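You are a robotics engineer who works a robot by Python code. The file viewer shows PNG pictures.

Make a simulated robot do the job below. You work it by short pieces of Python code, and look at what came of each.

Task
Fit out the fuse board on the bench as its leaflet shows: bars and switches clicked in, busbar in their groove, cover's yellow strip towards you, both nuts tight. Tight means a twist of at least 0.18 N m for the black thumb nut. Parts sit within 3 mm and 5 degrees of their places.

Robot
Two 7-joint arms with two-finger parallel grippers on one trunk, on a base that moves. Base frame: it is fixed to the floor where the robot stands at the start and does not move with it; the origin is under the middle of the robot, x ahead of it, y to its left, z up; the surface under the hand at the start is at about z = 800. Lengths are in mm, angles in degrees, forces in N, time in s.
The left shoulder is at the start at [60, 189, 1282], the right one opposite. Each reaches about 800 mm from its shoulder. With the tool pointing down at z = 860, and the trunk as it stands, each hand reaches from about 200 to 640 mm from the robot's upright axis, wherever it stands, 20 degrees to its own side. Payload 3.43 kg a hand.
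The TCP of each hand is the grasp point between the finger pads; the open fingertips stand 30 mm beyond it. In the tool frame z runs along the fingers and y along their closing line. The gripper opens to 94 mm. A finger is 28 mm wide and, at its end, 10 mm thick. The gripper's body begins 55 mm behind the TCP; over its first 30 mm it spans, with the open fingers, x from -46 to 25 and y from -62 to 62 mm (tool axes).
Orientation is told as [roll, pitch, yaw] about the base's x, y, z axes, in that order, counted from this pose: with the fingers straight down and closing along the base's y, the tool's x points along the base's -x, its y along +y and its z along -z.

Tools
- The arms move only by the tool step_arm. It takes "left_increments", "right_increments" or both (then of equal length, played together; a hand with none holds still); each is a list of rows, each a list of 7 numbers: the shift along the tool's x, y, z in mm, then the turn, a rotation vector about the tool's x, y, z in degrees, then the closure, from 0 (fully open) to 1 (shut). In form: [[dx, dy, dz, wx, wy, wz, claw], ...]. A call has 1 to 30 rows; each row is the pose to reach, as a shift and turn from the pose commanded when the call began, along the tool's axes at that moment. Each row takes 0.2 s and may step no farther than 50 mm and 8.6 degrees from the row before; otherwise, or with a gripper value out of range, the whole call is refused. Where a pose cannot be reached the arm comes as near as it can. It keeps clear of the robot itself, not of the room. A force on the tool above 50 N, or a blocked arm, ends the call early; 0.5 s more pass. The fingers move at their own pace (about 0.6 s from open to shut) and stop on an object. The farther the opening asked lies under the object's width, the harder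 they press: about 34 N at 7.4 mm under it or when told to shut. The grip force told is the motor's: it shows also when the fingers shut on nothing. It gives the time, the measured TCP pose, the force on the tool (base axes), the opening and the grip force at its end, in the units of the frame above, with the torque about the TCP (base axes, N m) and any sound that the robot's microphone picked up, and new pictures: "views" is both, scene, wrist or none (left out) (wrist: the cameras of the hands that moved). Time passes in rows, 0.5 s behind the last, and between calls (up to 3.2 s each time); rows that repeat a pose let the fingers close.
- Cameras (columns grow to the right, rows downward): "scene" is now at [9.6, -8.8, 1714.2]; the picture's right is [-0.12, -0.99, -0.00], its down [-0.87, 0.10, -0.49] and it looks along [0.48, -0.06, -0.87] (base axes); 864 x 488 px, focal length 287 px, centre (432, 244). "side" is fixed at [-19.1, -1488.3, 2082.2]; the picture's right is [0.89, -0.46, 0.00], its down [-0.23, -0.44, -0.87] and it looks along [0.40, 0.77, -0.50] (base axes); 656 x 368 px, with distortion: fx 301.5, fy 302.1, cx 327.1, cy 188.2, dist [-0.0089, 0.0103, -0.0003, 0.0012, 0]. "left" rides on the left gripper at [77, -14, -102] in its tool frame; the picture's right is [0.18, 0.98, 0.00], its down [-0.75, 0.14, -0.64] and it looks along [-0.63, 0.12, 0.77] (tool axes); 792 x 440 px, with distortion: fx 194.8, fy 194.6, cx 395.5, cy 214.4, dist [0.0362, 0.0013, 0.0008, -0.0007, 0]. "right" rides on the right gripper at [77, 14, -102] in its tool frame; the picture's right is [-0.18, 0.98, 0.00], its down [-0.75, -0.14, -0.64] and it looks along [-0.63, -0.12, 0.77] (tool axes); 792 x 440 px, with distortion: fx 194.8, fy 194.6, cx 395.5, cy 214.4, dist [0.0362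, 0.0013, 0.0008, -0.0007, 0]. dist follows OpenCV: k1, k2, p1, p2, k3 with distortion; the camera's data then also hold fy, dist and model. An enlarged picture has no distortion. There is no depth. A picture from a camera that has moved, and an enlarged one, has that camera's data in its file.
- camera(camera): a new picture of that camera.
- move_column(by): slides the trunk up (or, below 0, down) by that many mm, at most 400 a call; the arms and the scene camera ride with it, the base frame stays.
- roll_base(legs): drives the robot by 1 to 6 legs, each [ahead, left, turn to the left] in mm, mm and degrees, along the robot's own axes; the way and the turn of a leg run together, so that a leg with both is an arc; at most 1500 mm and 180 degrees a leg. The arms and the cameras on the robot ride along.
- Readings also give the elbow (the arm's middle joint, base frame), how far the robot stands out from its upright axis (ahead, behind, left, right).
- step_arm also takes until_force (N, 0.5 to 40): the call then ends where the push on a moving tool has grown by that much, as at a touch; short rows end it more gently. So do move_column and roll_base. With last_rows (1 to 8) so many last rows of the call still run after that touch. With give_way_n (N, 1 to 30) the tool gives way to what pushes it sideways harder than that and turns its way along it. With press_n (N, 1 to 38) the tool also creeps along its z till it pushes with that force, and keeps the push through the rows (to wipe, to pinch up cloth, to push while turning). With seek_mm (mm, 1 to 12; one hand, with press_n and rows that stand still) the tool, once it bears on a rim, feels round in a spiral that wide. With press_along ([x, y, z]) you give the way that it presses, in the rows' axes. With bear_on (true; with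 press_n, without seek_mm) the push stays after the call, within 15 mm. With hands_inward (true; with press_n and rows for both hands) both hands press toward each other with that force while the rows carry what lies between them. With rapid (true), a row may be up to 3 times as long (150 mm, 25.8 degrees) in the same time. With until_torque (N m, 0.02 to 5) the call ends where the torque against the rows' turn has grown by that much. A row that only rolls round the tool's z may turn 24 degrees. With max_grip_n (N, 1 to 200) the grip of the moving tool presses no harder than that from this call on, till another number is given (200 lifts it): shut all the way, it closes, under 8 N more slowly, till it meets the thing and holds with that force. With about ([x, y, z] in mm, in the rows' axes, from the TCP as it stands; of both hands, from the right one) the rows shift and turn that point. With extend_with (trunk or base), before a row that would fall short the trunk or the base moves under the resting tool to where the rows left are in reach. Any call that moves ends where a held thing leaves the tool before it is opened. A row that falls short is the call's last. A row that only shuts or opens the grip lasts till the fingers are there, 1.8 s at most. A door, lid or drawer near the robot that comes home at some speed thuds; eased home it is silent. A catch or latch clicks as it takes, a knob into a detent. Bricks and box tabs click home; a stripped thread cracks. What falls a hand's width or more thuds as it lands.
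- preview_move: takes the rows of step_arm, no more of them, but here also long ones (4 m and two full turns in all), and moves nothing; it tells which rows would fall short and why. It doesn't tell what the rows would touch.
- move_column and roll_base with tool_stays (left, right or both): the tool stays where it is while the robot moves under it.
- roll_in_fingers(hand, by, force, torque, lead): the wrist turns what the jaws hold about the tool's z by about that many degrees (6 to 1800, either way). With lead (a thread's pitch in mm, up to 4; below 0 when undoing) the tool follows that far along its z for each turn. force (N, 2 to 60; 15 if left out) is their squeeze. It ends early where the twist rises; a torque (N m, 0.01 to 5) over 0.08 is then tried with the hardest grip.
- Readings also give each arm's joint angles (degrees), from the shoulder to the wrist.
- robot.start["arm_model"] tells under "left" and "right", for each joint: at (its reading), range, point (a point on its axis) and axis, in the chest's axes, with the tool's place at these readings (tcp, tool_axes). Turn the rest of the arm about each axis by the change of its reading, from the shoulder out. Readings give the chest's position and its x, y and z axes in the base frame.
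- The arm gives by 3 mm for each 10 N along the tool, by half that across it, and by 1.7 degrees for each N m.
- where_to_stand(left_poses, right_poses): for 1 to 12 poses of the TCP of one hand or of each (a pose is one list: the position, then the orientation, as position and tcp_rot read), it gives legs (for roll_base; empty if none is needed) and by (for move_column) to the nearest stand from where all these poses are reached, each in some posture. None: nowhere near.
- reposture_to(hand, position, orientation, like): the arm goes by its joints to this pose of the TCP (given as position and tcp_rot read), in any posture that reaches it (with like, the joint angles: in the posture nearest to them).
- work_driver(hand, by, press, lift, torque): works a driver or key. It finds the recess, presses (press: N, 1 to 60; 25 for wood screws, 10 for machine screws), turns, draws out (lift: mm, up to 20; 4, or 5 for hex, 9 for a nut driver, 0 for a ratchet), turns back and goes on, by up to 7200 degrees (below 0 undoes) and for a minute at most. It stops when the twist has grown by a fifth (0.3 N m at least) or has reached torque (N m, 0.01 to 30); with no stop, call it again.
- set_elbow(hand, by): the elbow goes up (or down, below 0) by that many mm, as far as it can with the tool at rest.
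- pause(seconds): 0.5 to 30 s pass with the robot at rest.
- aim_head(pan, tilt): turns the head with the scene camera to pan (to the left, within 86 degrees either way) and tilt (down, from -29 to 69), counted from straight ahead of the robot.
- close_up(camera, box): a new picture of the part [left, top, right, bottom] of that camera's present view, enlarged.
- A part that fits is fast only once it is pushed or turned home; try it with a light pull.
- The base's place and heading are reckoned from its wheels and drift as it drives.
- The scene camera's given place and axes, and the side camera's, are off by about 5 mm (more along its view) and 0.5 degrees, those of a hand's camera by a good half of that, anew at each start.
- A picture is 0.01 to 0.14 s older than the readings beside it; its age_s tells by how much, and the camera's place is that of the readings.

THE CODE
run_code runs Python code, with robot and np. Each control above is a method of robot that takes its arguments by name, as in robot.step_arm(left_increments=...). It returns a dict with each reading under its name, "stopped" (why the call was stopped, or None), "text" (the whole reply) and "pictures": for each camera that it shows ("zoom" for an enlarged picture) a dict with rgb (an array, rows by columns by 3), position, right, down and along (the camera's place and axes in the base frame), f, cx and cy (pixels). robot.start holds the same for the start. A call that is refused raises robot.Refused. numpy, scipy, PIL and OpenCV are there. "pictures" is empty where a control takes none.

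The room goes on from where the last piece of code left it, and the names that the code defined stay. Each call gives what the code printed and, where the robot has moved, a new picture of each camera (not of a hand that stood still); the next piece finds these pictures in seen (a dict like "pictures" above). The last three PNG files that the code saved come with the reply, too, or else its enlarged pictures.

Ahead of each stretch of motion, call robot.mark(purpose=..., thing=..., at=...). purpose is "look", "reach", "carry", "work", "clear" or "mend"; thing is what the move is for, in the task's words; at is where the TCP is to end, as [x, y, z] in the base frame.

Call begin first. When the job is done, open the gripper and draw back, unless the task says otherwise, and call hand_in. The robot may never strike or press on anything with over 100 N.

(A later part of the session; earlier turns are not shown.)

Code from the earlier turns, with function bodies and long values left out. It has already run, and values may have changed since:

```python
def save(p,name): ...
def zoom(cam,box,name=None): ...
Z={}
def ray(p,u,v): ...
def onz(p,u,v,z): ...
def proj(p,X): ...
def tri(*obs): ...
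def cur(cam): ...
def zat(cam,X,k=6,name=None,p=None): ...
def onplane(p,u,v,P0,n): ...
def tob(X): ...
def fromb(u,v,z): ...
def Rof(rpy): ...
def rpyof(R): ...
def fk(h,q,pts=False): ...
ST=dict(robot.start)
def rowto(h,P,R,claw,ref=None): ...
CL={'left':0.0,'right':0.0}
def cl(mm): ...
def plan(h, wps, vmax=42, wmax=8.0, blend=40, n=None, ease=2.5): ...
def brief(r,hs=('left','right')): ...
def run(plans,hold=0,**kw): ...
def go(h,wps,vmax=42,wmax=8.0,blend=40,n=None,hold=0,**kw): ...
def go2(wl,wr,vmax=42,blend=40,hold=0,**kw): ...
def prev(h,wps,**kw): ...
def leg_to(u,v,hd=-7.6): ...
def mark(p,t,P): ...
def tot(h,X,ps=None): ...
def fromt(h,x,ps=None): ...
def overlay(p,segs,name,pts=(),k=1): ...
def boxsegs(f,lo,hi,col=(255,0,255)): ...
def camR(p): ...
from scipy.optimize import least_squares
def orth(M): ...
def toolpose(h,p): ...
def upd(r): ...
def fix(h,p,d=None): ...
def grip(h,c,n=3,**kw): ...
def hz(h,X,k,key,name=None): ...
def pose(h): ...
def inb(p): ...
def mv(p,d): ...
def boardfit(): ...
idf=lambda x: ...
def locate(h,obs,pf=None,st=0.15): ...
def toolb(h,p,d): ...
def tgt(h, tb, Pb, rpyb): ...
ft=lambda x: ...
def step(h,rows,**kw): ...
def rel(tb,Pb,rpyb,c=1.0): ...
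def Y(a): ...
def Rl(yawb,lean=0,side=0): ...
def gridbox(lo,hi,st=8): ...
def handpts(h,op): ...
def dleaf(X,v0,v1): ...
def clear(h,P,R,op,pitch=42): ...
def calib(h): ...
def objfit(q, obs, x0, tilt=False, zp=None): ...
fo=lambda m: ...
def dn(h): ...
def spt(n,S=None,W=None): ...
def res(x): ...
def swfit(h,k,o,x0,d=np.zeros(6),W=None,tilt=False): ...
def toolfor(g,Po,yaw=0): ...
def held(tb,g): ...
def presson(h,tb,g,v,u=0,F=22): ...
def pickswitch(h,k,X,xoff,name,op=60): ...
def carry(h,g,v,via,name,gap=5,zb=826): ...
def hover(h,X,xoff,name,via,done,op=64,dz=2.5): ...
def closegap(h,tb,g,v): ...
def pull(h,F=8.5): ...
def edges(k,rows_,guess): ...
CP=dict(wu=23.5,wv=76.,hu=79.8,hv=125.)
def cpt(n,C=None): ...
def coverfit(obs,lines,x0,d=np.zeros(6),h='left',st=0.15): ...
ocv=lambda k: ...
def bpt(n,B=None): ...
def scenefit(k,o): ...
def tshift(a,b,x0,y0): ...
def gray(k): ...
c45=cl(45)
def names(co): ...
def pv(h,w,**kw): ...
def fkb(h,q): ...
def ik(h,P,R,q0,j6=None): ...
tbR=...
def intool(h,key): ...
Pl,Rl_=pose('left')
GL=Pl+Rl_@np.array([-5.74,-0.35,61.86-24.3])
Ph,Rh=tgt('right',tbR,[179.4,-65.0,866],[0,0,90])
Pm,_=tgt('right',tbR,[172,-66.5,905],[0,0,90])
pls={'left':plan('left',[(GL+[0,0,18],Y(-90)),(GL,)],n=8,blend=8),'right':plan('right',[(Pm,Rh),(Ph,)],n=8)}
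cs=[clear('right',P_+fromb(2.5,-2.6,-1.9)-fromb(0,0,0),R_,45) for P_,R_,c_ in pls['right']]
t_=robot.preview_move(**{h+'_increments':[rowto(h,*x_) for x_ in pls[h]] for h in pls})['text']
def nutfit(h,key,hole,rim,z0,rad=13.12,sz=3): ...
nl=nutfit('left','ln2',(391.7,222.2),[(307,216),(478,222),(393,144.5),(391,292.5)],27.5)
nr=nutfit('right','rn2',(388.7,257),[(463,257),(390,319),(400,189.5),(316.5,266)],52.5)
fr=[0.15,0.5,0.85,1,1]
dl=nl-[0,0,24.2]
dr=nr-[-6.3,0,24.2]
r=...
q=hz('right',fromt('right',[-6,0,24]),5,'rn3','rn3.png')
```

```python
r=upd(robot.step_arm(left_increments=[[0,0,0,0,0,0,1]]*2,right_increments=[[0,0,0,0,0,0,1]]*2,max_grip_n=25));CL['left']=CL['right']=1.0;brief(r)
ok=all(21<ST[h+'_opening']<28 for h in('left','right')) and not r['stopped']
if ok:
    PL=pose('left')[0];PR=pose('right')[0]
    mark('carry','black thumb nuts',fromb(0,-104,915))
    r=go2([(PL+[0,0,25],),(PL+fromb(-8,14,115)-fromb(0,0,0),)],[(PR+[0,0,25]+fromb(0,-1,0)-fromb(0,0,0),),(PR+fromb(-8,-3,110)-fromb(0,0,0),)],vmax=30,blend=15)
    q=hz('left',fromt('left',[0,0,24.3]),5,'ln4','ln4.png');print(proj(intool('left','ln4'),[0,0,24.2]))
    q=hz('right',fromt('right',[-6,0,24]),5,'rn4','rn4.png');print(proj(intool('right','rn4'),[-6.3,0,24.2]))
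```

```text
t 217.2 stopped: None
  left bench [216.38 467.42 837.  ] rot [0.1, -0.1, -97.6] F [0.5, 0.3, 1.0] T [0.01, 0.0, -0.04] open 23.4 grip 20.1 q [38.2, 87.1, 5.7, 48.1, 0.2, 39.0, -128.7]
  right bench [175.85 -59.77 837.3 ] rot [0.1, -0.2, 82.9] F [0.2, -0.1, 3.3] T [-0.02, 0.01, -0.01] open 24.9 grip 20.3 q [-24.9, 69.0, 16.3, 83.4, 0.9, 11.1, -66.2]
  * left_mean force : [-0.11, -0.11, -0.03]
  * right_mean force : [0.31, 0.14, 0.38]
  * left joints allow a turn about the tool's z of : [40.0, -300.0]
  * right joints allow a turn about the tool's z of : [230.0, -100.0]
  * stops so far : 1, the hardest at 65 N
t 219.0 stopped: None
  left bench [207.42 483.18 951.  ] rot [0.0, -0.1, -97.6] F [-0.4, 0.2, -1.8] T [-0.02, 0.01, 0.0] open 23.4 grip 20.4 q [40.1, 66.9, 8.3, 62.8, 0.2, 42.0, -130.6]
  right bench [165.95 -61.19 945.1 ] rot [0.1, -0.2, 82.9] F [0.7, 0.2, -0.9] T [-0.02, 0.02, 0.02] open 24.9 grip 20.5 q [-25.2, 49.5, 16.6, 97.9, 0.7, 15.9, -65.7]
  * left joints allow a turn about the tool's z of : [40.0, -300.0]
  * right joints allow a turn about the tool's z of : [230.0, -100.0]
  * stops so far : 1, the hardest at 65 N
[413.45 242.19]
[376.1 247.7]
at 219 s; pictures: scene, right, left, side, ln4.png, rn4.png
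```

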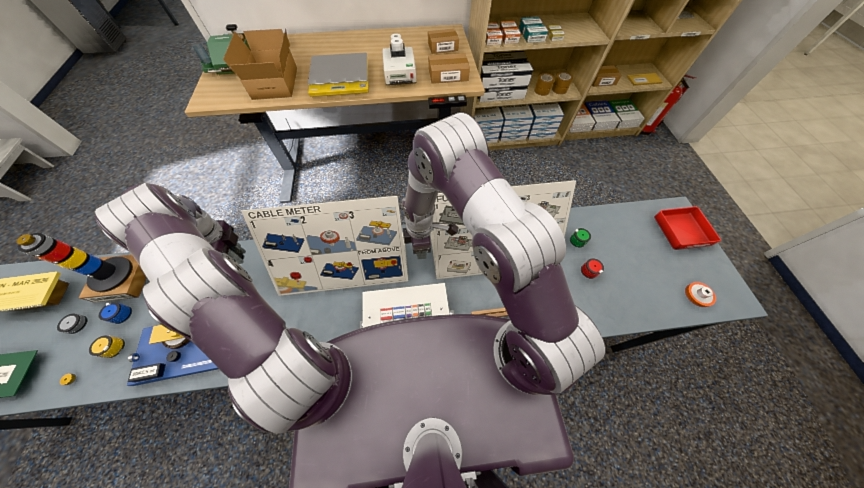

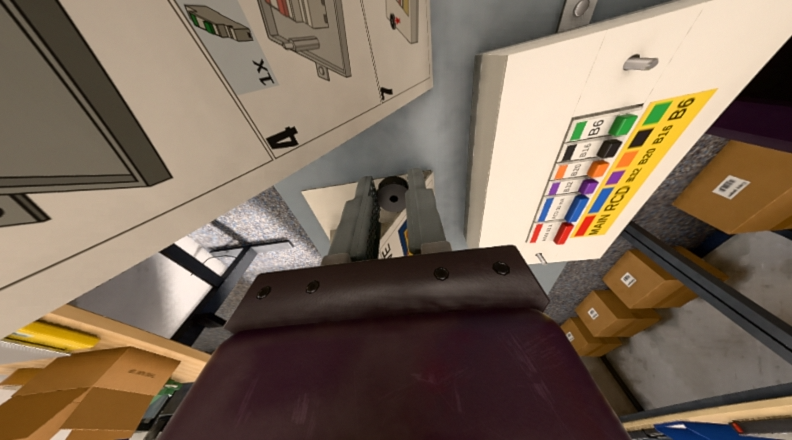

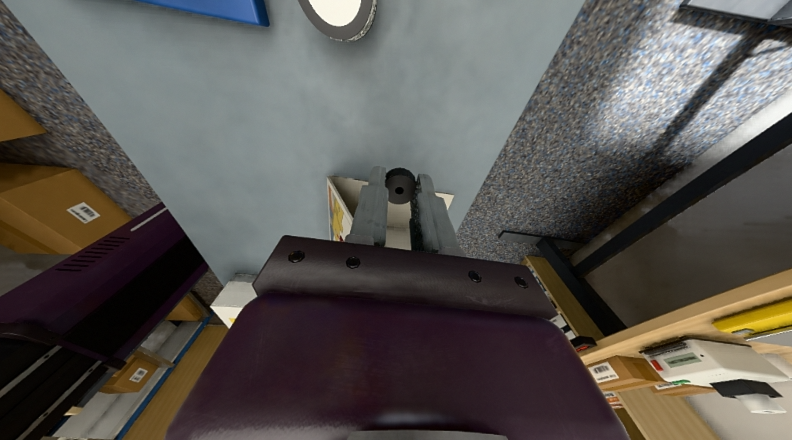

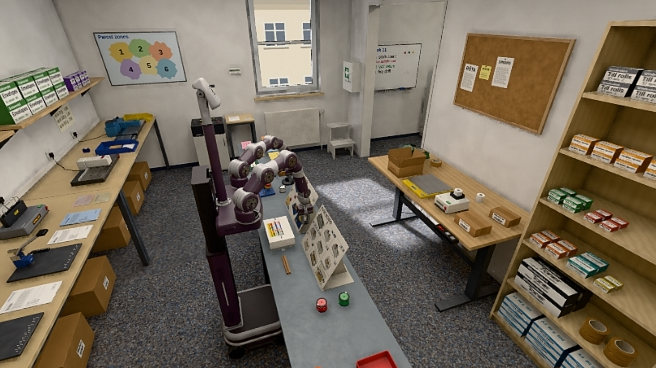

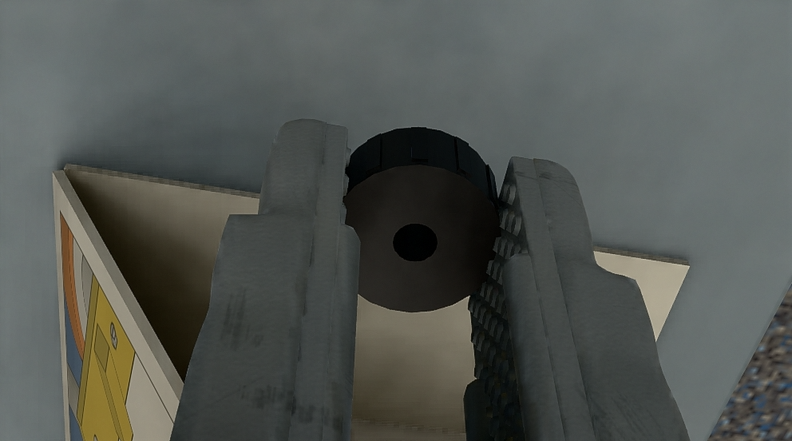

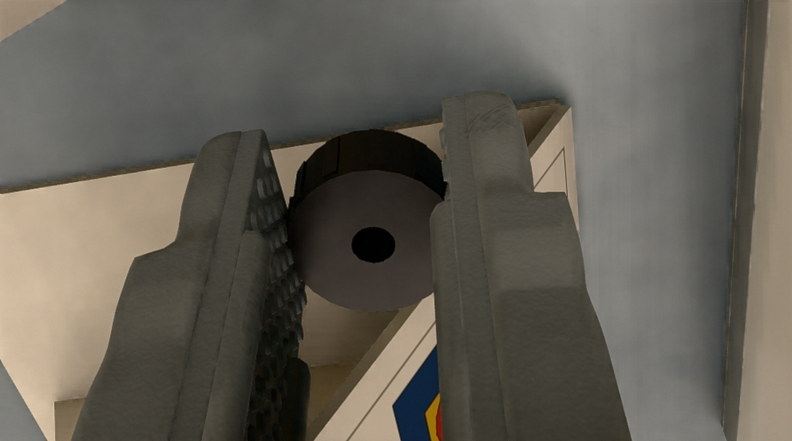

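```python
nl=nutfit('left','ln4',(415,242.3),[(417,165),(413,312),(501,240)],24.2,sz=1)
nr=nutfit('right','rn4',(373.5,244.8),[(372,170),(375,311),(288,240)],24.2,sz=1)
for h,k,n_ in(('left','ln4',nl),('right','rn4',nr)):
    a_=np.linspace(0,6.28,200);print(min(proj(intool(h,k),n_+[13.12*np.cos(t),13.12*np.sin(t),12])[1] for t in a_))
bx=ST['robot x, y, heading']; b0=tob([bx[0],bx[1],0]); print(b0,bx)
lg=leg_to(b0[0]-180,b0[1]);print(lg)
mark('carry','black thumb nuts',fromb(0,-104,925))
r=upd(robot.roll_base(legs=[lg] if np.ndim(lg)==1 else lg));brief(r);print(ST['robot x, y, heading'])
```

```text
left nut top in tool [ 0.19  0.17 23.86] [-0.3  0.4  0.2  0.5 -0.3 -0.3]
right nut top in tool [-5.56 -0.24 24.06] [ 0.1 -0.3  0.3 -0.  -0.2 -0.1]
127.07906236462904
129.67899609273957
[-244.27  -44.4     0.  ] [168.5, 60.3, -7.4]
[-179.99972584439172, 0.3141591058616889, -0.1999999999999993]
t 221.1 stopped: None
  left bench [ 24.43 480.75 950.6 ] rot [0.1, -0.1, -97.6] F [0.0, 0.6, -0.2] T [0.03, 0.01, -0.01] open 23.4 grip 19.8 q [40.1, 66.9, 8.3, 62.7, 0.1, 42.0, -130.5]
  right bench [-16.04 -61.26 945.3 ] rot [0.0, -0.1, 83.0] F [0.2, -1.5, 0.7] T [0.0, 0.0, 0.02] open 24.9 grip 21.0 q [-25.4, 49.5, 16.7, 98.0, 0.2, 15.7, -65.0]
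  * stops so far : 1, the hardest at 65 N
[-10.4, 87.0, -7.3]
at 221 s; pictures: scene, right, left, side
```

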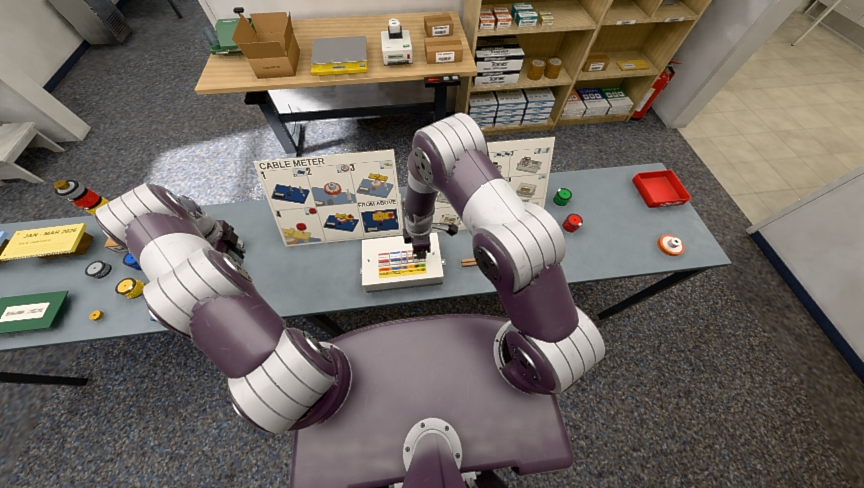

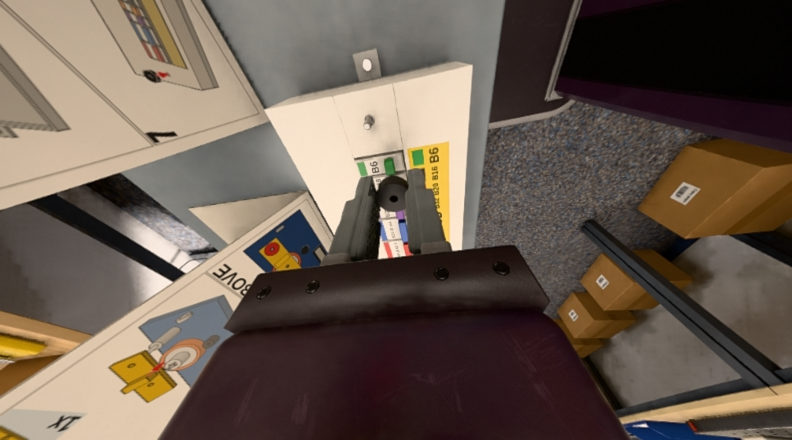

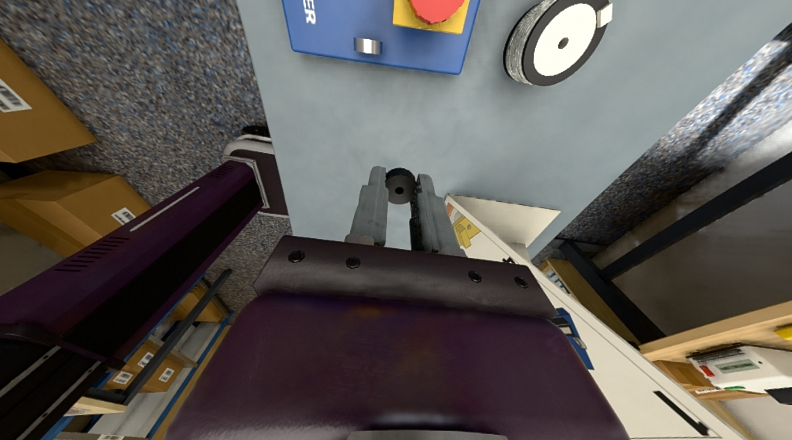

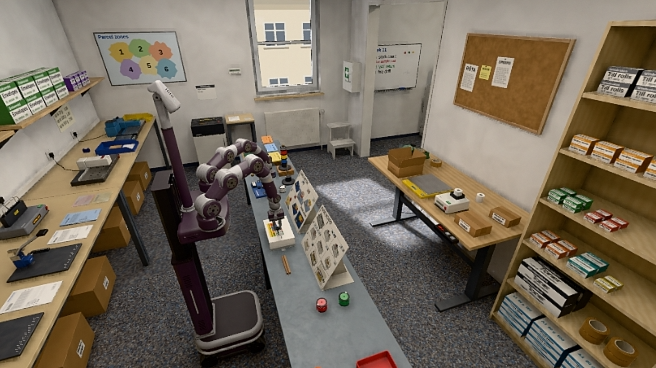

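```python
q=hz('right',fromb(0,-90,873),5,'rs0','rs0.png');print([(n,proj(inb(q),bpt(n)-[2.6,-2,-1.5]).round(1)) for n in ('sR','S6nFR','S6nRR','T6FR','T6FL')])
q=hz('right',fromb(0,-145,805),5,'rs0b','rs0b.png');print([(n,proj(inb(q),bpt(n)-[2.6,-2,-1.5]).round(1)) for n in ('tR',)])
zoom('right',[20,0,290,150],'lf7.png');print(bpt('sR'),bpt('sL'),bpt('tR'))
```

```text
[('sR', array([370.6, 187.5])), ('S6nFR', array([546.9, 318.8])), ('S6nRR', array([304.8, 359.6])), ('T6FR', array([353.4, 364.5])), ('T6FL', array([374.2, 433.9]))]
[('tR', array([416.5, 299.3]))]
[   0.   -104.19  884.77] [  0.   104.19 884.77] [   0.   -137.26  804.22]
at 221 s; pictures: rs0.png, rs0b.png, lf7.png
```

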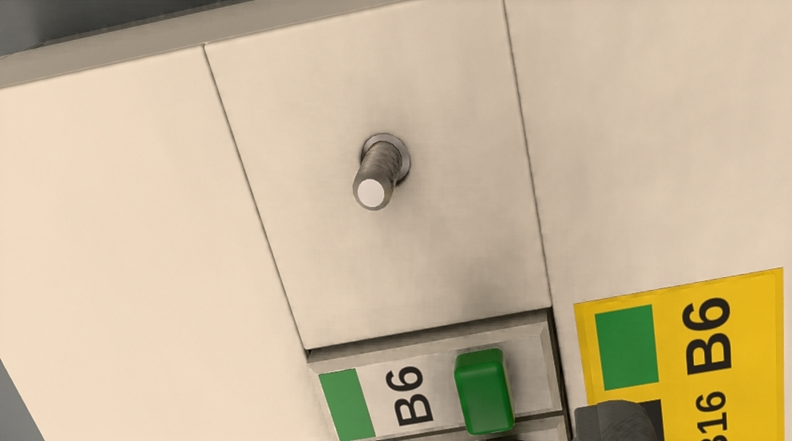

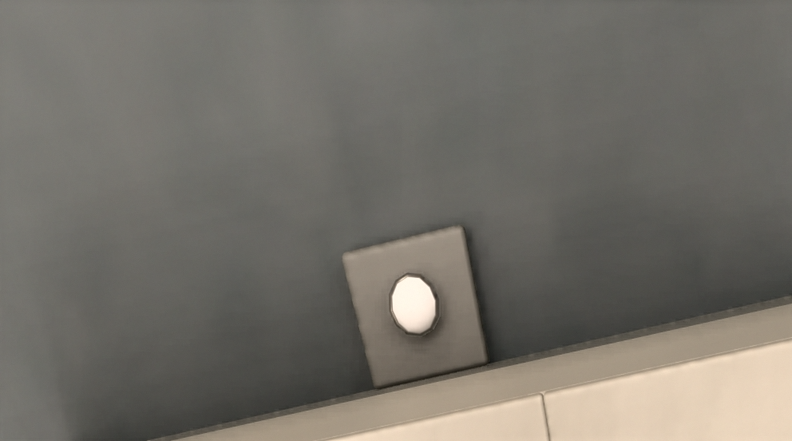

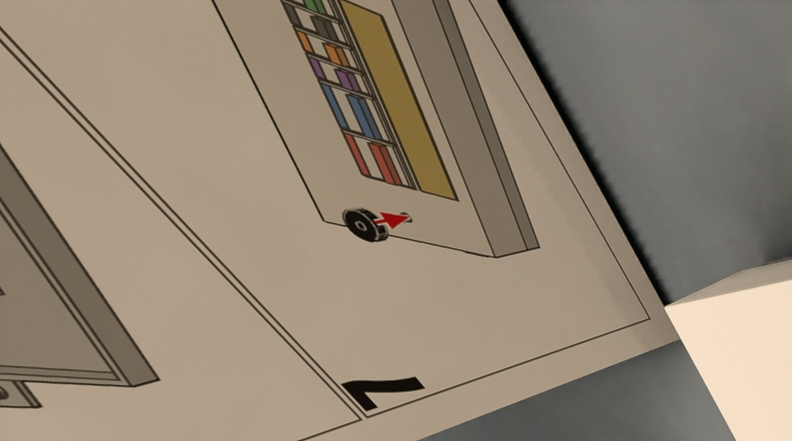

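```python
dR,tbR=locate('right',[('rs0',{'sR':(370.7,193),'T6FR':(353.7,368.5),'T6FL':(374,437.5),'S6nFR':(546,322)}),('rs0b',{'tR':(414,304.5)})])
qq=mv(inb(fix('right',Z['rs0'])),dR);qb_=mv(inb(fix('right',Z['rs0b'])),dR)
SR=onz(qq,370.7,193,884.8);FE={'seamR':onz(qq,205,44.5,869.5),'seamF':onz(qb_,543,394,869.5),'hole':onz(qq,385,159.5,869.5),'tR':onz(qb_,414,304.5,804.2)};print(SR,FE)
Rr_=Rof([0,0,90]);Pb_=SR+[0,0,14+12]-Rr_@nr
Ph,Rh=tgt('right',tbR,Pb_,[0,0,90])
PLh=fromb(-2.8,105.2,884.8+30+36)
wl=[(fromb(8,200,955),),(PLh,Y(-90))];wr2=[(Ph+[0,0,6],Rh),(Ph,)]
n_=len(plan('left',wl));pr=plan('right',wr2,n=6)
pls={'left':plan('left',wl),'right':pr+[pr[-1]]*(n_-6)}
t_=robot.preview_move(**{h+'_increments':[rowto(h,*x_) for x_ in pls[h]] for h in pls})['text'];print(t_,n_)
mark('carry','black thumb nuts',Ph-[0,0,15])
if 'every row' in t_: r=run(pls)
q=hz('left',fromb(0,108,872),4,'ls1','ls1.png');print([(n,proj(inb(q),bpt(n)-[2.8,-1,0]).round(1)) for n in ('sL','tL','S1nFL','S1nRL')])
q=hz('right',fromb(0,-118,870),4,'rs1','rs1.png');print([(n,proj(mv(inb(q),dR),X_).round(1)) for n,X_ in FE.items()])
```

```text
delta [ 2.29 -2.72 -1.35  0.03  0.07 -0.24] rms 0.32 max 0.74
tool in board [-13.29 -64.27 943.61] [ 0.05  0.02 90.4 ]
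[  -0.13 -104.16  884.8 ] {'seamR': array([  22.01, -125.65,  869.5 ]), 'seamF': array([ -24.09, -125.58,  869.5 ]), 'hole': array([  -0.84, -104.94,  869.5 ]), 'tR': array([   0.11, -137.29,  804.2 ])}
every row is in reach 12
t 224.6 stopped: None
  left bench [ -1.9  104.97 952.6 ] rot [0.1, 0.0, -97.6] F [-0.1, 0.7, 0.2] T [-0.02, 0.02, 0.0] open 23.4 grip 20.6 q [-6.7, 41.7, 26.8, 97.0, 0.0, 14.3, -83.7]
  right bench [  -4.33 -107.42  936.7 ] rot [0.0, -0.2, 82.4] F [0.1, 0.0, 0.0] T [0.01, 0.03, 0.0] open 24.9 grip 20.9 q [-18.6, 50.1, 17.7, 97.9, 0.4, 14.2, -71.5]
  * left joints allow a turn about the tool's z of : [90.0, -250.0]
  * right joints allow a turn about the tool's z of : [240.0, -100.0]
  * stops so far : 1, the hardest at 65 N
[('sL', array([394.3, 264.5])), ('tL', array([415.6,  31.8])), ('S1nFL', array([288.9, 331.7])), ('S1nRL', array([454.4, 359. ]))]
[('seamR', array([294.2, 234.3])), ('seamF', array([505. , 195.3])), ('hole', array([415.5, 301. ])), ('tR', array([391.2,  78.1]))]
at 225 s; pictures: scene, right, left, side, ls1.png, rs1.png
```

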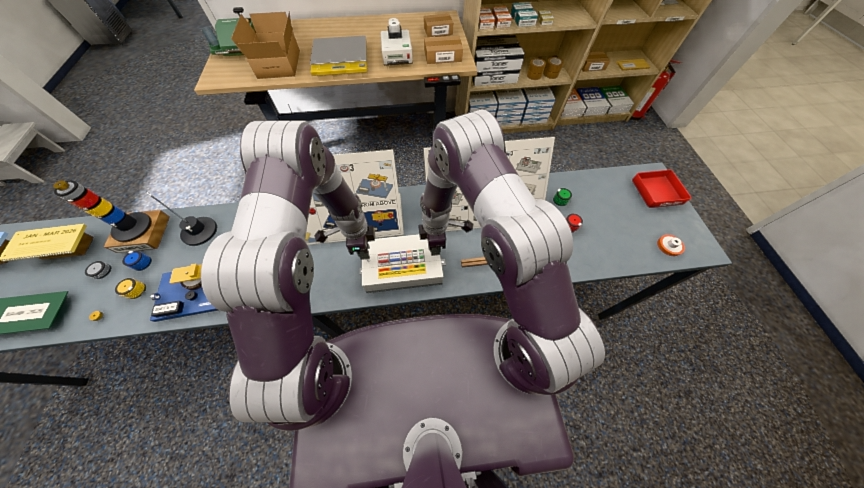

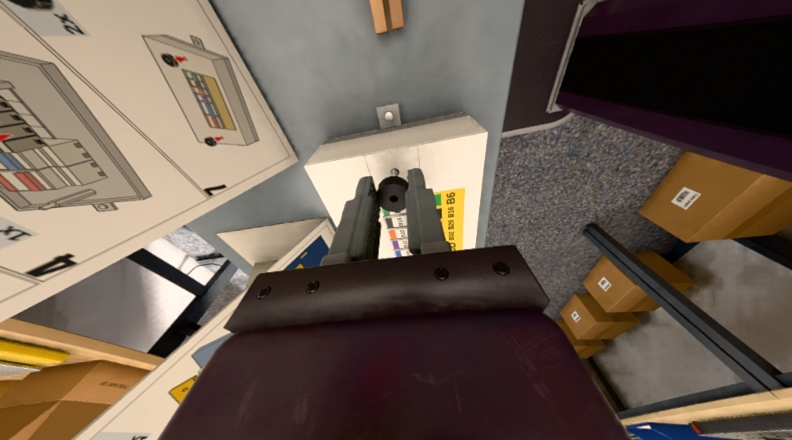

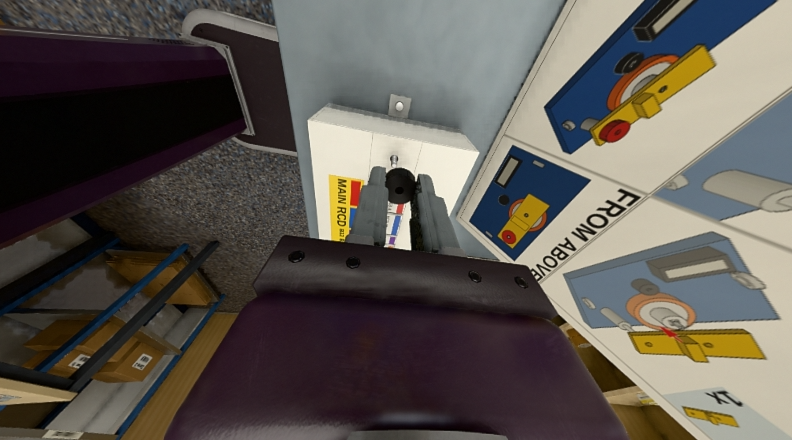

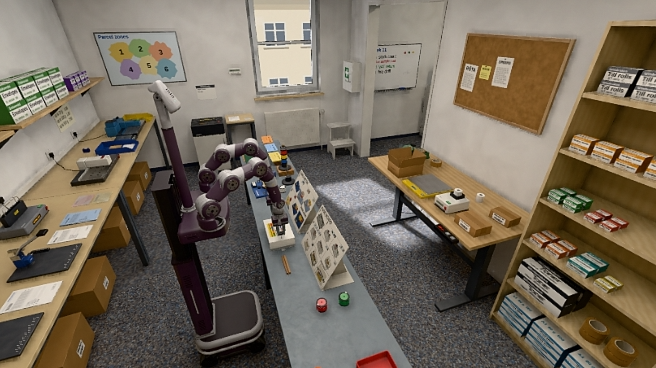

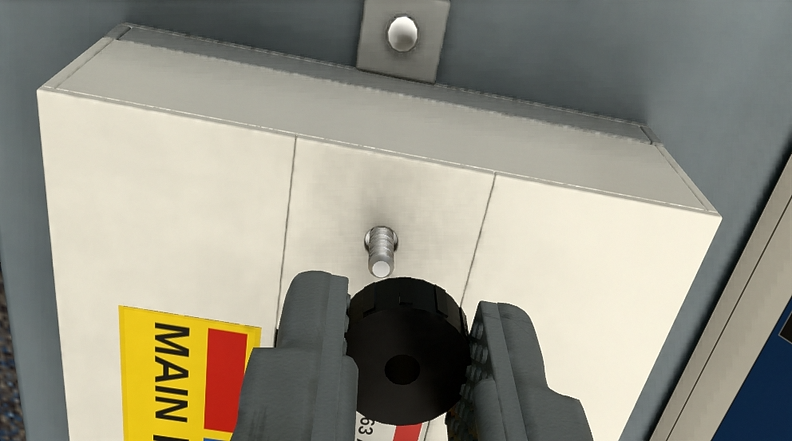

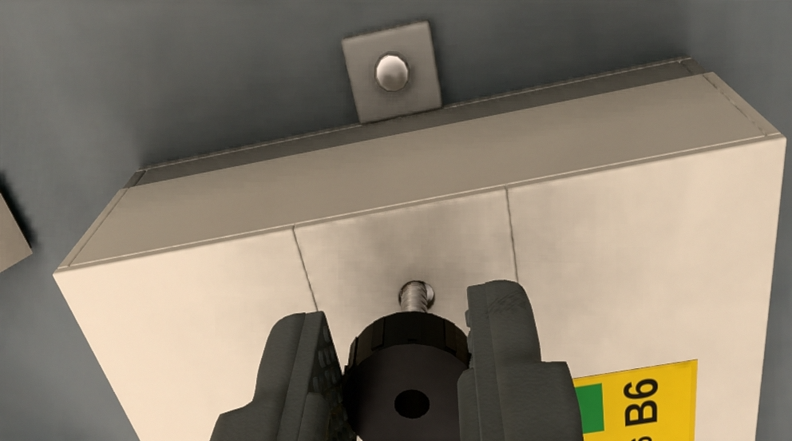

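```python
print(CP)
dR,tbR=locate('right',[('rs1',{'seamR':(293.5,228),'seamF':(507,188.5),'hole':(417,296.5),'tR':(392,73)})],pf=lambda n:FE[n])
qq=mv(inb(fix('right',Z['rs1'])),dR);cRR=onz(qq,53,275,869.5);cFR=onz(qq,785,138,869.5);print(cRR,cFR)
print('right nut bottom',tbR[0]+tbR[1]@(nr+[0,0,12]),SR, proj(intool('right','rs1'),nr))
ax=(cRR-cFR)/np.linalg.norm(cRR-cFR);nv=np.array([-ax[1],ax[0],0]);
LW=2*((FE['hole']-cRR)@nv)+2*104.19;print('len',LW)
FL={'sL':bpt('sL'),'tL':bpt('tL'),'seamR':FE['seamR']+nv*LW,'seamF':FE['seamF']+nv*LW,'cR':cRR+nv*LW,'cF':cFR+nv*LW}
dL_,tbL=locate('left',[('ls1',{'sL':(381.3,268.5),'tL':(402.5,34),'seamF':(296.5,137),'seamR':(495.5,175),'cF':(37,90.5),'cR':(721,218)})],pf=lambda n:FL[n])
qq=mv(inb(fix('left',Z['ls1'])),dL_);SL=onz(qq,381.3,268.5,884.8)
print([(n,proj(qq,X_).round(1)) for n,X_ in FL.items()])
print('left nut bottom',tbL[0]+tbL[1]@(nl+[0,0,12]),SL,proj(intool('left','ls1'),nl))
```

```text
{'wu': np.float64(23.26788095374939), 'wv': np.float64(74.9171983278836), 'hu': 79.9, 'hv': np.float64(124.9428270147535)}
delta [ 2.62 -0.85 -2.22 -0.04  0.01 -0.27] rms 0.34 max 0.54
tool in board [  -0.34 -109.06  933.76] [ 0.13 -0.01 89.73]
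[  78.46 -125.36  869.5 ] [ -79.63 -125.3   869.5 ]
right nut bottom [  -0.16 -103.5   897.7 ] [  -0.13 -104.16  884.8 ] [412.09 403.67]
len 249.17632990741657
delta [ 5.82 -1.14 -1.97  0.09 -0.06 -0.38] rms 1.71 max 2.91
tool in board [  3.92 103.26 949.77] [  0.07   0.13 -90.39]
[('sL', array([382.8, 266.6])), ('tL', array([405.3,  31.7])), ('seamR', array([492. , 176.6])), ('seamF', array([293.1, 139.3])), ('cR', array([721.2, 218.1])), ('cF', array([37.2, 90.3]))]
left nut bottom [  4.13 103.53 913.91] [ -0.25 103.67 884.8 ] [402.09 369.78]
at 225 s; pictures: none, as the robot has not moved
```

```python
def nutrow(tb,n_,S,gap,yaw,c=1.0):
    R_=Rof([0,0,yaw]);return rel(tb,S+[0,0,gap+12]-R_@n_,[0,0,yaw],c)
gr=[10,6,3,1,-0.5,-2,-3.5,-5,-7,-9,-11,-13,-15,-16]
gl=[25,21,17,14]+[13]*10
rowsR=[nutrow(tbR,nr,SR,g_,89.7) for g_ in gr];rowsL=[nutrow(tbL,nl,SL,g_,-90.4) for g_ in gl]
for k in (0,1): rowsL[0][k]*=0.5
mark('carry','black thumb nut',fromb(-3,-108,921))
r=upd(robot.step_arm(left_increments=rowsL,right_increments=rowsR,until_force=3));brief(r)
q=hz('left',fromb(0,116,872),3.5,'ls2','ls2.png');print([(n,proj(mv(inb(q),dL_),X_).round(1)) for n,X_ in FL.items()])
q=hz('right',fromb(0,-114,870),4,'rs2','rs2.png');print([(n,proj(mv(inb(q),dR),X_).round(1)) for n,X_ in FE.items()],proj(intool('right','rs2'),nr))
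```

```text
t 226.2 stopped: stopped in row 6 (right hand): the force on the tool changed by as much as was asked; the commanded pose now lies on the row's line, as far along as the tool got
  left bench [ -6.35 105.08 937.3 ] rot [0.1, 0.0, -97.6] F [-0.4, 0.2, -0.3] T [0.0, 0.02, 0.0] open 23.4 grip 20.3 q [-6.8, 43.6, 27.8, 96.2, 0.0, 12.3, -83.5]
  right bench [  -4.56 -107.95  924.7 ] rot [-0.3, 0.0, 82.5] F [0.6, 0.3, -0.1] T [-0.01, 0.04, 0.0] open 24.9 grip 20.3 q [-18.7, 51.7, 18.3, 97.0, -0.5, 12.6, -70.6]
  * left joints allow a turn about the tool's z of : [90.0, -250.0]
  * right joints allow a turn about the tool's z of : [240.0, -100.0]
  * stops so far : 1, the hardest at 65 N
  * stopped in row 6 (right hand) : the force on the tool changed by as much as was asked; the commanded pose now lies on the row's line, as far along as the tool got
[('sL', array([378.4, 294.4])), ('tL', array([396.2,  70.5])), ('seamR', array([480.6, 209.5])), ('seamF', array([294.3, 175.6])), ('cR', array([694.4, 247.1])), ('cF', array([ 53.6, 130.8]))]
[('seamR', array([283.9, 211.7])), ('seamF', array([509.5, 171.7])), ('hole', array([413. , 282.4])), ('tR', array([389.3,  44.5]))] [406.09 365.17]
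at 226 s; pictures: scene, right, left, side, ls2.png, rs2.png
```

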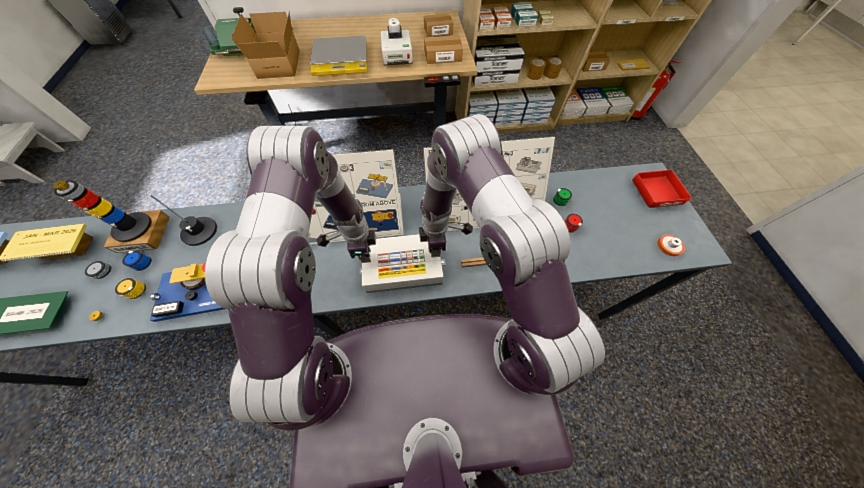

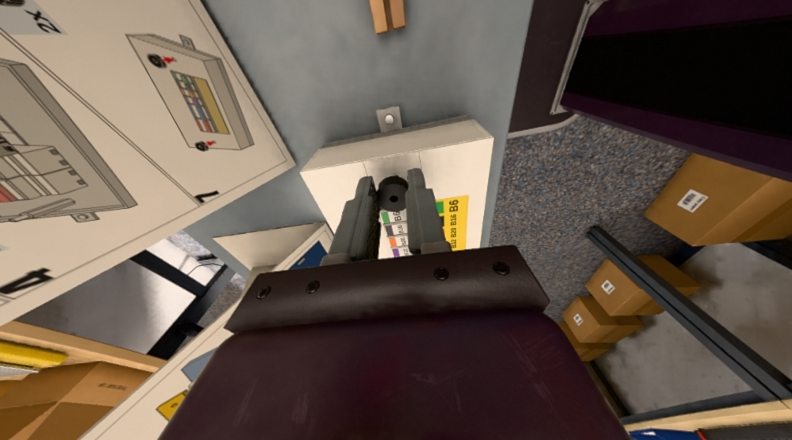

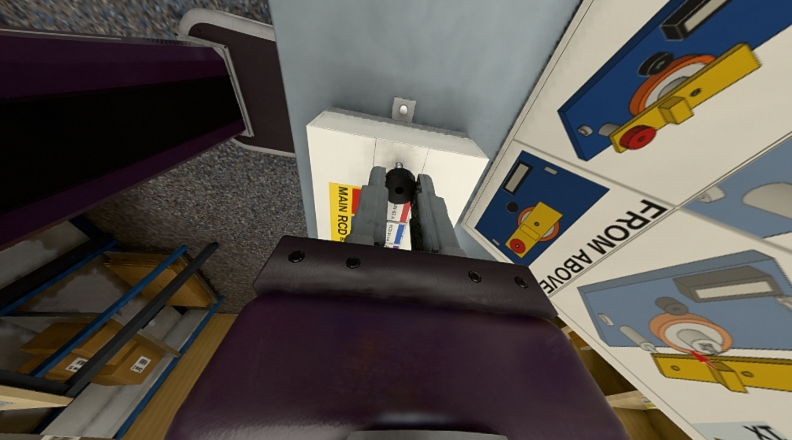

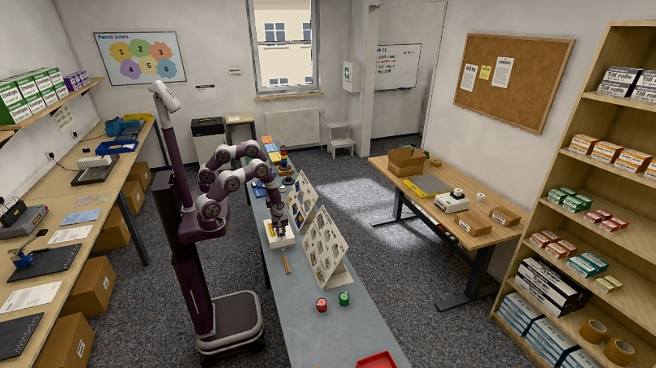

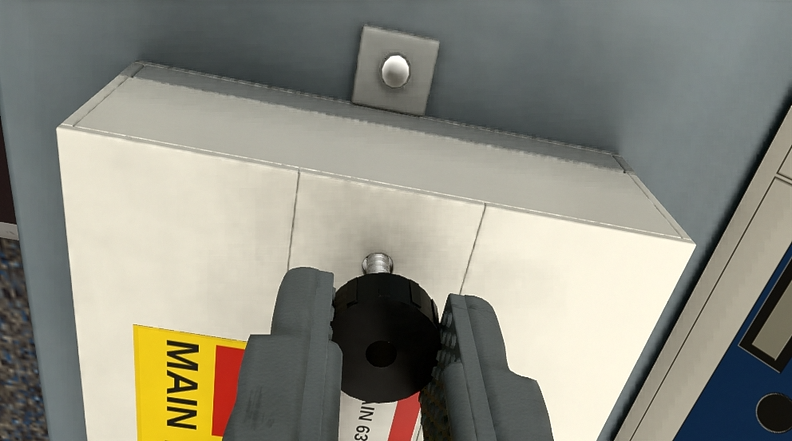

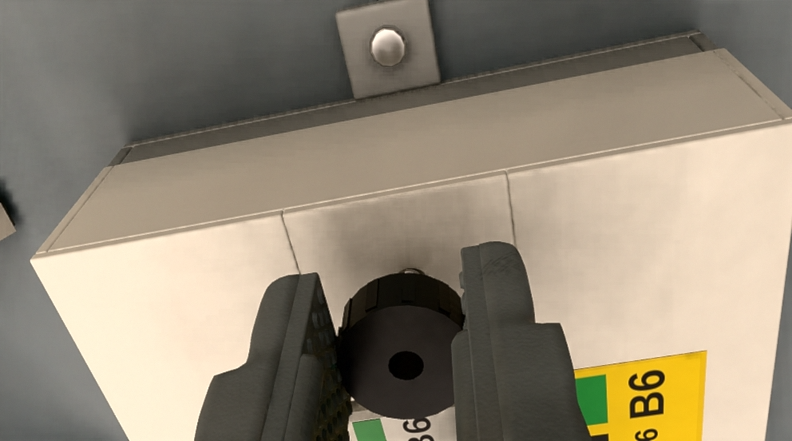

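```python
FE['cR']=cRR;FE['cF']=cFR
dR,tbR=locate('right',[('rs2',{'seamR':(282,212.5),'seamF':(507.5,173),'tR':(387.5,46.5),'cR':(30.5,261)})],pf=lambda n:FE[n])
print('right nut bottom',tbR[0]+tbR[1]@(nr+[0,0,12]),SR)
qq=mv(inb(fix('left',Z['ls1'])),dL_)
FL2={n:onz(qq,*uv,z_) for n,uv,z_ in [('tL',(402.5,34),804.2),('seamF',(296.5,137),869.5),('seamR',(495.5,175),869.5),('cF',(37,90.5),869.5),('cR',(721,218),869.5)]}
dL2,tbL=locate('left',[('ls2',{'tL':(395.5,70.5),'seamF':(299,172),'seamR':(485.5,206),'cF':(56,127.5),'cR':(695.5,244.5)})],pf=lambda n:FL2[n])
print('left nut bottom',tbL[0]+tbL[1]@(nl+[0,0,12]),SL)
zat('scene',fromb(-3,-104,885),8,'sc_r.png');zat('side',fromb(-3,-104,885),10,'sd_r.png');None
```

```text
delta [ 1.93 -1.15 -2.   -0.03  0.02 -0.48] rms 0.38 max 0.83
tool in board [  -0.44 -109.25  922.29] [-0.28  0.05 89.67]
right nut bottom [   0.01 -103.73  886.23] [  -0.13 -104.16  884.8 ]
delta [ 5.61 -1.32 -1.43 -0.    0.01 -0.33] rms 0.39 max 0.92
tool in board [ -0.05 102.96 934.78] [  0.03   0.   -90.43]
left nut bottom [  0.14 103.15 898.92] [ -0.25 103.67 884.8 ]
at 226 s; pictures: sc_r.png, sd_r.png
```

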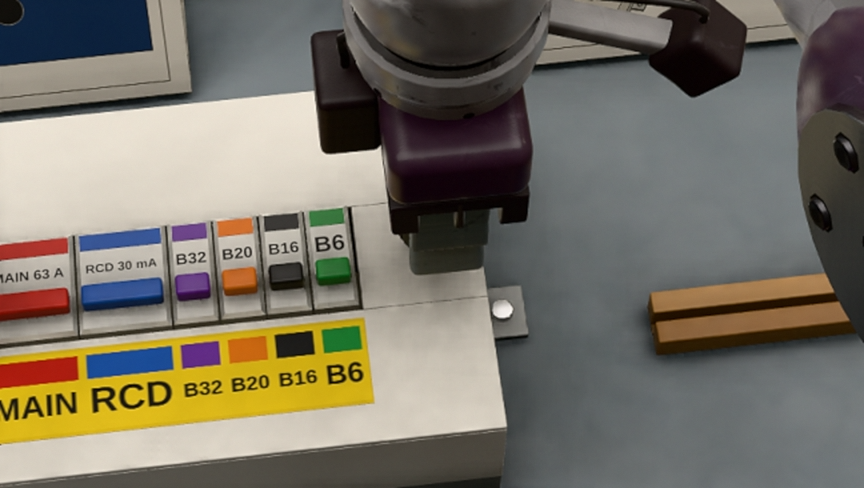

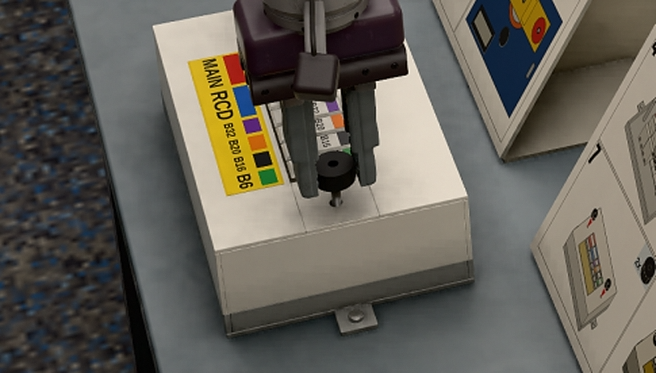

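```python
mark('work','black thumb nut',fromb(-4.5,-108,920))
r=step('right',[[0,0,0,0,0,0,1]]*5,press_n=6,seek_mm=2,max_grip_n=200);print(r['text'])
q=hz('right',fromb(0,-114,870),4,'rs3','rs3.png');print([(n,proj(mv(inb(q),dR),X_).round(1)) for n,X_ in FE.items()],proj(intool('right','rs3'),nr))
zat('side',fromb(-3,-104,885),12,'sd_r.png');None
```

```text
t 230.8 stopped: stopped in row 5 (right hand): it sank and bears again, or is held from two sides; the commanded pose is now the measured one
  right bench [  -3.25 -106.46  912.  ] rot [-0.3, 0.0, 82.5] F [-0.2, -1.5, 0.3] T [-0.02, -0.01, -0.02] open 24.6 grip 33.2 q [-18.9, 53.5, 18.7, 95.5, -0.6, 11.9, -70.2]
  * left_mean force : [-0.05, 0.07, 0.09]
  * right_mean force : [0.38, -0.19, 4.06]
  * right joints allow a turn about the tool's z of : [240.0, -100.0]
  * the right tool went since the first touch : [0.5, 1.9, -11.3]
  * stops so far : 1, the hardest at 65 N
  * stopped in row 5 (right hand) : it sank and bears again, or is held from two sides; the commanded pose is now the measured one
time_s: 230.8
left_position: [424.1, 176.8, 937.4]
left_tcp_rot: [0.1, 0.0, -97.6]
left_force: [0.4, -0.4, 0.2]
left_mean force: [-0.05, 0.07, 0.09]
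left_torque: [0.0, -0.01, 0.02]
left_opening: 23.4
left_gripper_force: 20.1
left_joint angles: [-6.8, 43.5, 27.7, 96.2, 0.0, 12.3, -83.5]
left_elbow: [330.6, 198.9, 1398.0]
right_position: [399.2, -33.1, 912.0]
right_tcp_rot: [-0.3, 0.0, 82.5]
right_force: [-0.2, -1.5, 0.3]
right_mean force: [0.38, -0.19, 4.06]
right_torque: [-0.02, -0.01, -0.02]
right_opening: 24.6
right_gripper_force: 33.2
right_joint angles: [-18.9, 53.5, 18.7, 95.5, -0.6, 11.9, -70.2]
right_elbow: [304.0, -51.5, 1377.6]
right joints allow a turn about the tool's z of: [240.0, -100.0]
the right tool went since the first touch: [0.5, 1.9, -11.3]
trunk travel left (down, up): [-838.0, 152.0]
robot x, y, heading: [-10.3, 87.0, -7.3]
stands out: [472.0, 265.0, 262.0, 272.0]
chest position: [-10.9, 84.9, 1264.8]
chest axes: [[0.992, -0.1265, -0.0022], [0.1265, 0.992, 0.0], [0.0022, -0.0002, 1.0]]
head pan, tilt: [-6.8, 60.8]
stops so far: 1, the hardest at 65 N
stopped in row 5 (right hand): it sank and bears again, or is held from two sides; the commanded pose is now the measured one
[('seamR', array([275.6, 213.7])), ('seamF', array([512.9, 171.5])), ('hole', array([412. , 286.2])), ('tR', array([387.5,  35.3])), ('cR', array([ 10.9, 262.4])), ('cF', array([826.8, 116.8]))] [408.6  345.21]
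at 231 s; pictures: scene, right, side, rs3.png, sd_r.png
```

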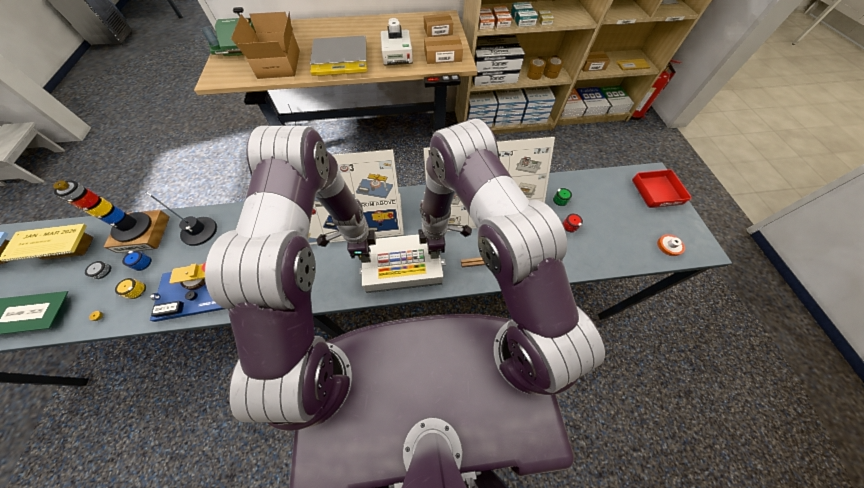

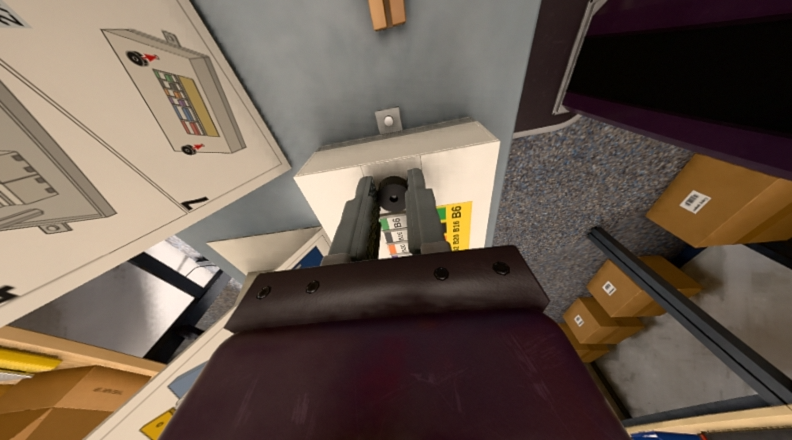

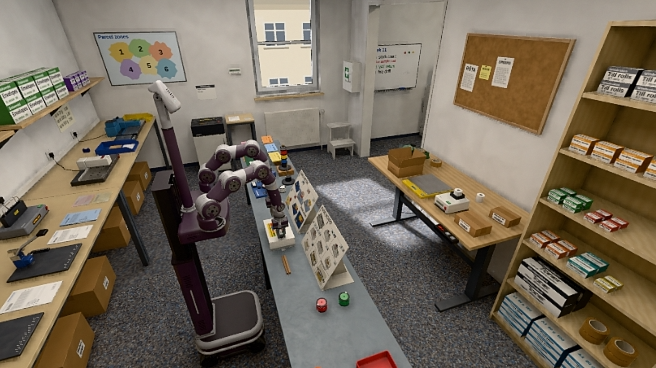

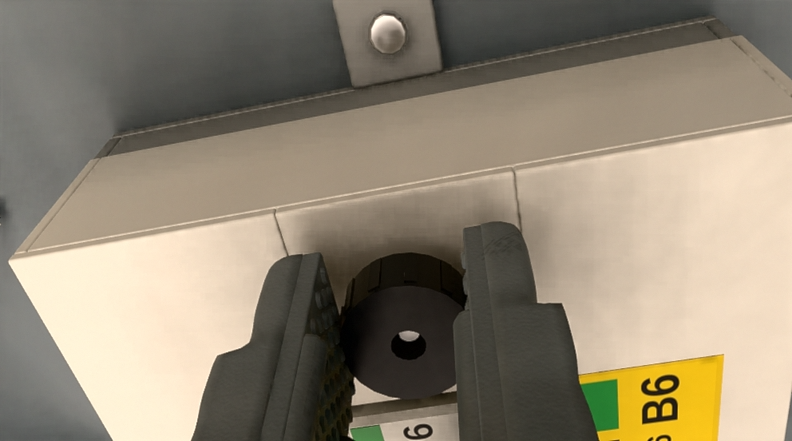

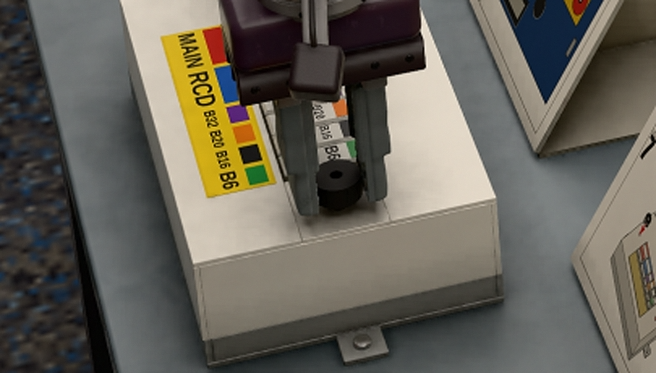

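```python
dR,tbR=locate('right',[('rs3',{'seamR':(274,211),'seamF':(513,169.5),'tR':(387.5,34),'cR':(9,262)})],pf=lambda n:FE[n])
print('right nut bottom',tbR[0]+tbR[1]@(nr+[0,0,12]),SR)
qi=intool('right','rs3');print([(dz,proj(qi,nr+[0,0,dz]).round(1)) for dz in (2,3,4,5)])
z_before=tbR[0][2]
rows=[[0,0,0,0,0,a_,1] for a_ in [8,24,46,68,90,112,134,156,172,180]]
try:
    print(robot.preview_move(right_increments=[[float(a) for a in x_] for x_ in rows])['text'])
    r=step('right',rows,press_n=3,until_torque=0.25,about=[float(nr[0]),float(nr[1]),30.])
except robot.Refused as e: print('refused',e)
q=hz('right',fromt('right',[-5,0,30]),3,'rs4','rs4.png');print([(n,proj(mv(inb(q),dR),bpt(n)).round(1)) for n in ('sR','T6FR','T6FL','T5FR','T5FL','T4FR','T4FL','T3FR','T3FL')],proj(intool('right','rs4'),nr))
zat('side',fromb(-3,-104,885),12,'sd_r.png');None
```

```text
delta [ 1.81 -0.52 -2.48 -0.05 -0.01 -0.55] rms 0.46 max 1.0
tool in board [  -0.51 -107.83  911.23] [-0.32  0.21 89.56]
right nut bottom [  -0.03 -102.4   875.15] [  -0.13 -104.16  884.8 ]
[(2, array([408.8, 339.2])), (3, array([408.9, 336.2])), (4, array([408.9, 333.3])), (5, array([409. , 330.4]))]
every row is in reach
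refused row 3 steps farther than a row can; nothing moved
[('sR', array([384.9, 240.4])), ('T6FR', array([363.6, 310.8])), ('T6FL', array([373.5, 343.8])), ('T5FR', array([376.3, 353.2])), ('T5FL', array([385.1, 382.3])), ('T4FR', array([387.6, 390.7])), ('T4FL', array([395.4, 416.7])), ('T3FR', array([397.6, 424.2])), ('T3FL', array([404.6, 447.5]))] [386.46 251.52]
at 231 s; pictures: scene, side, rs4.png, sd_r.png
```

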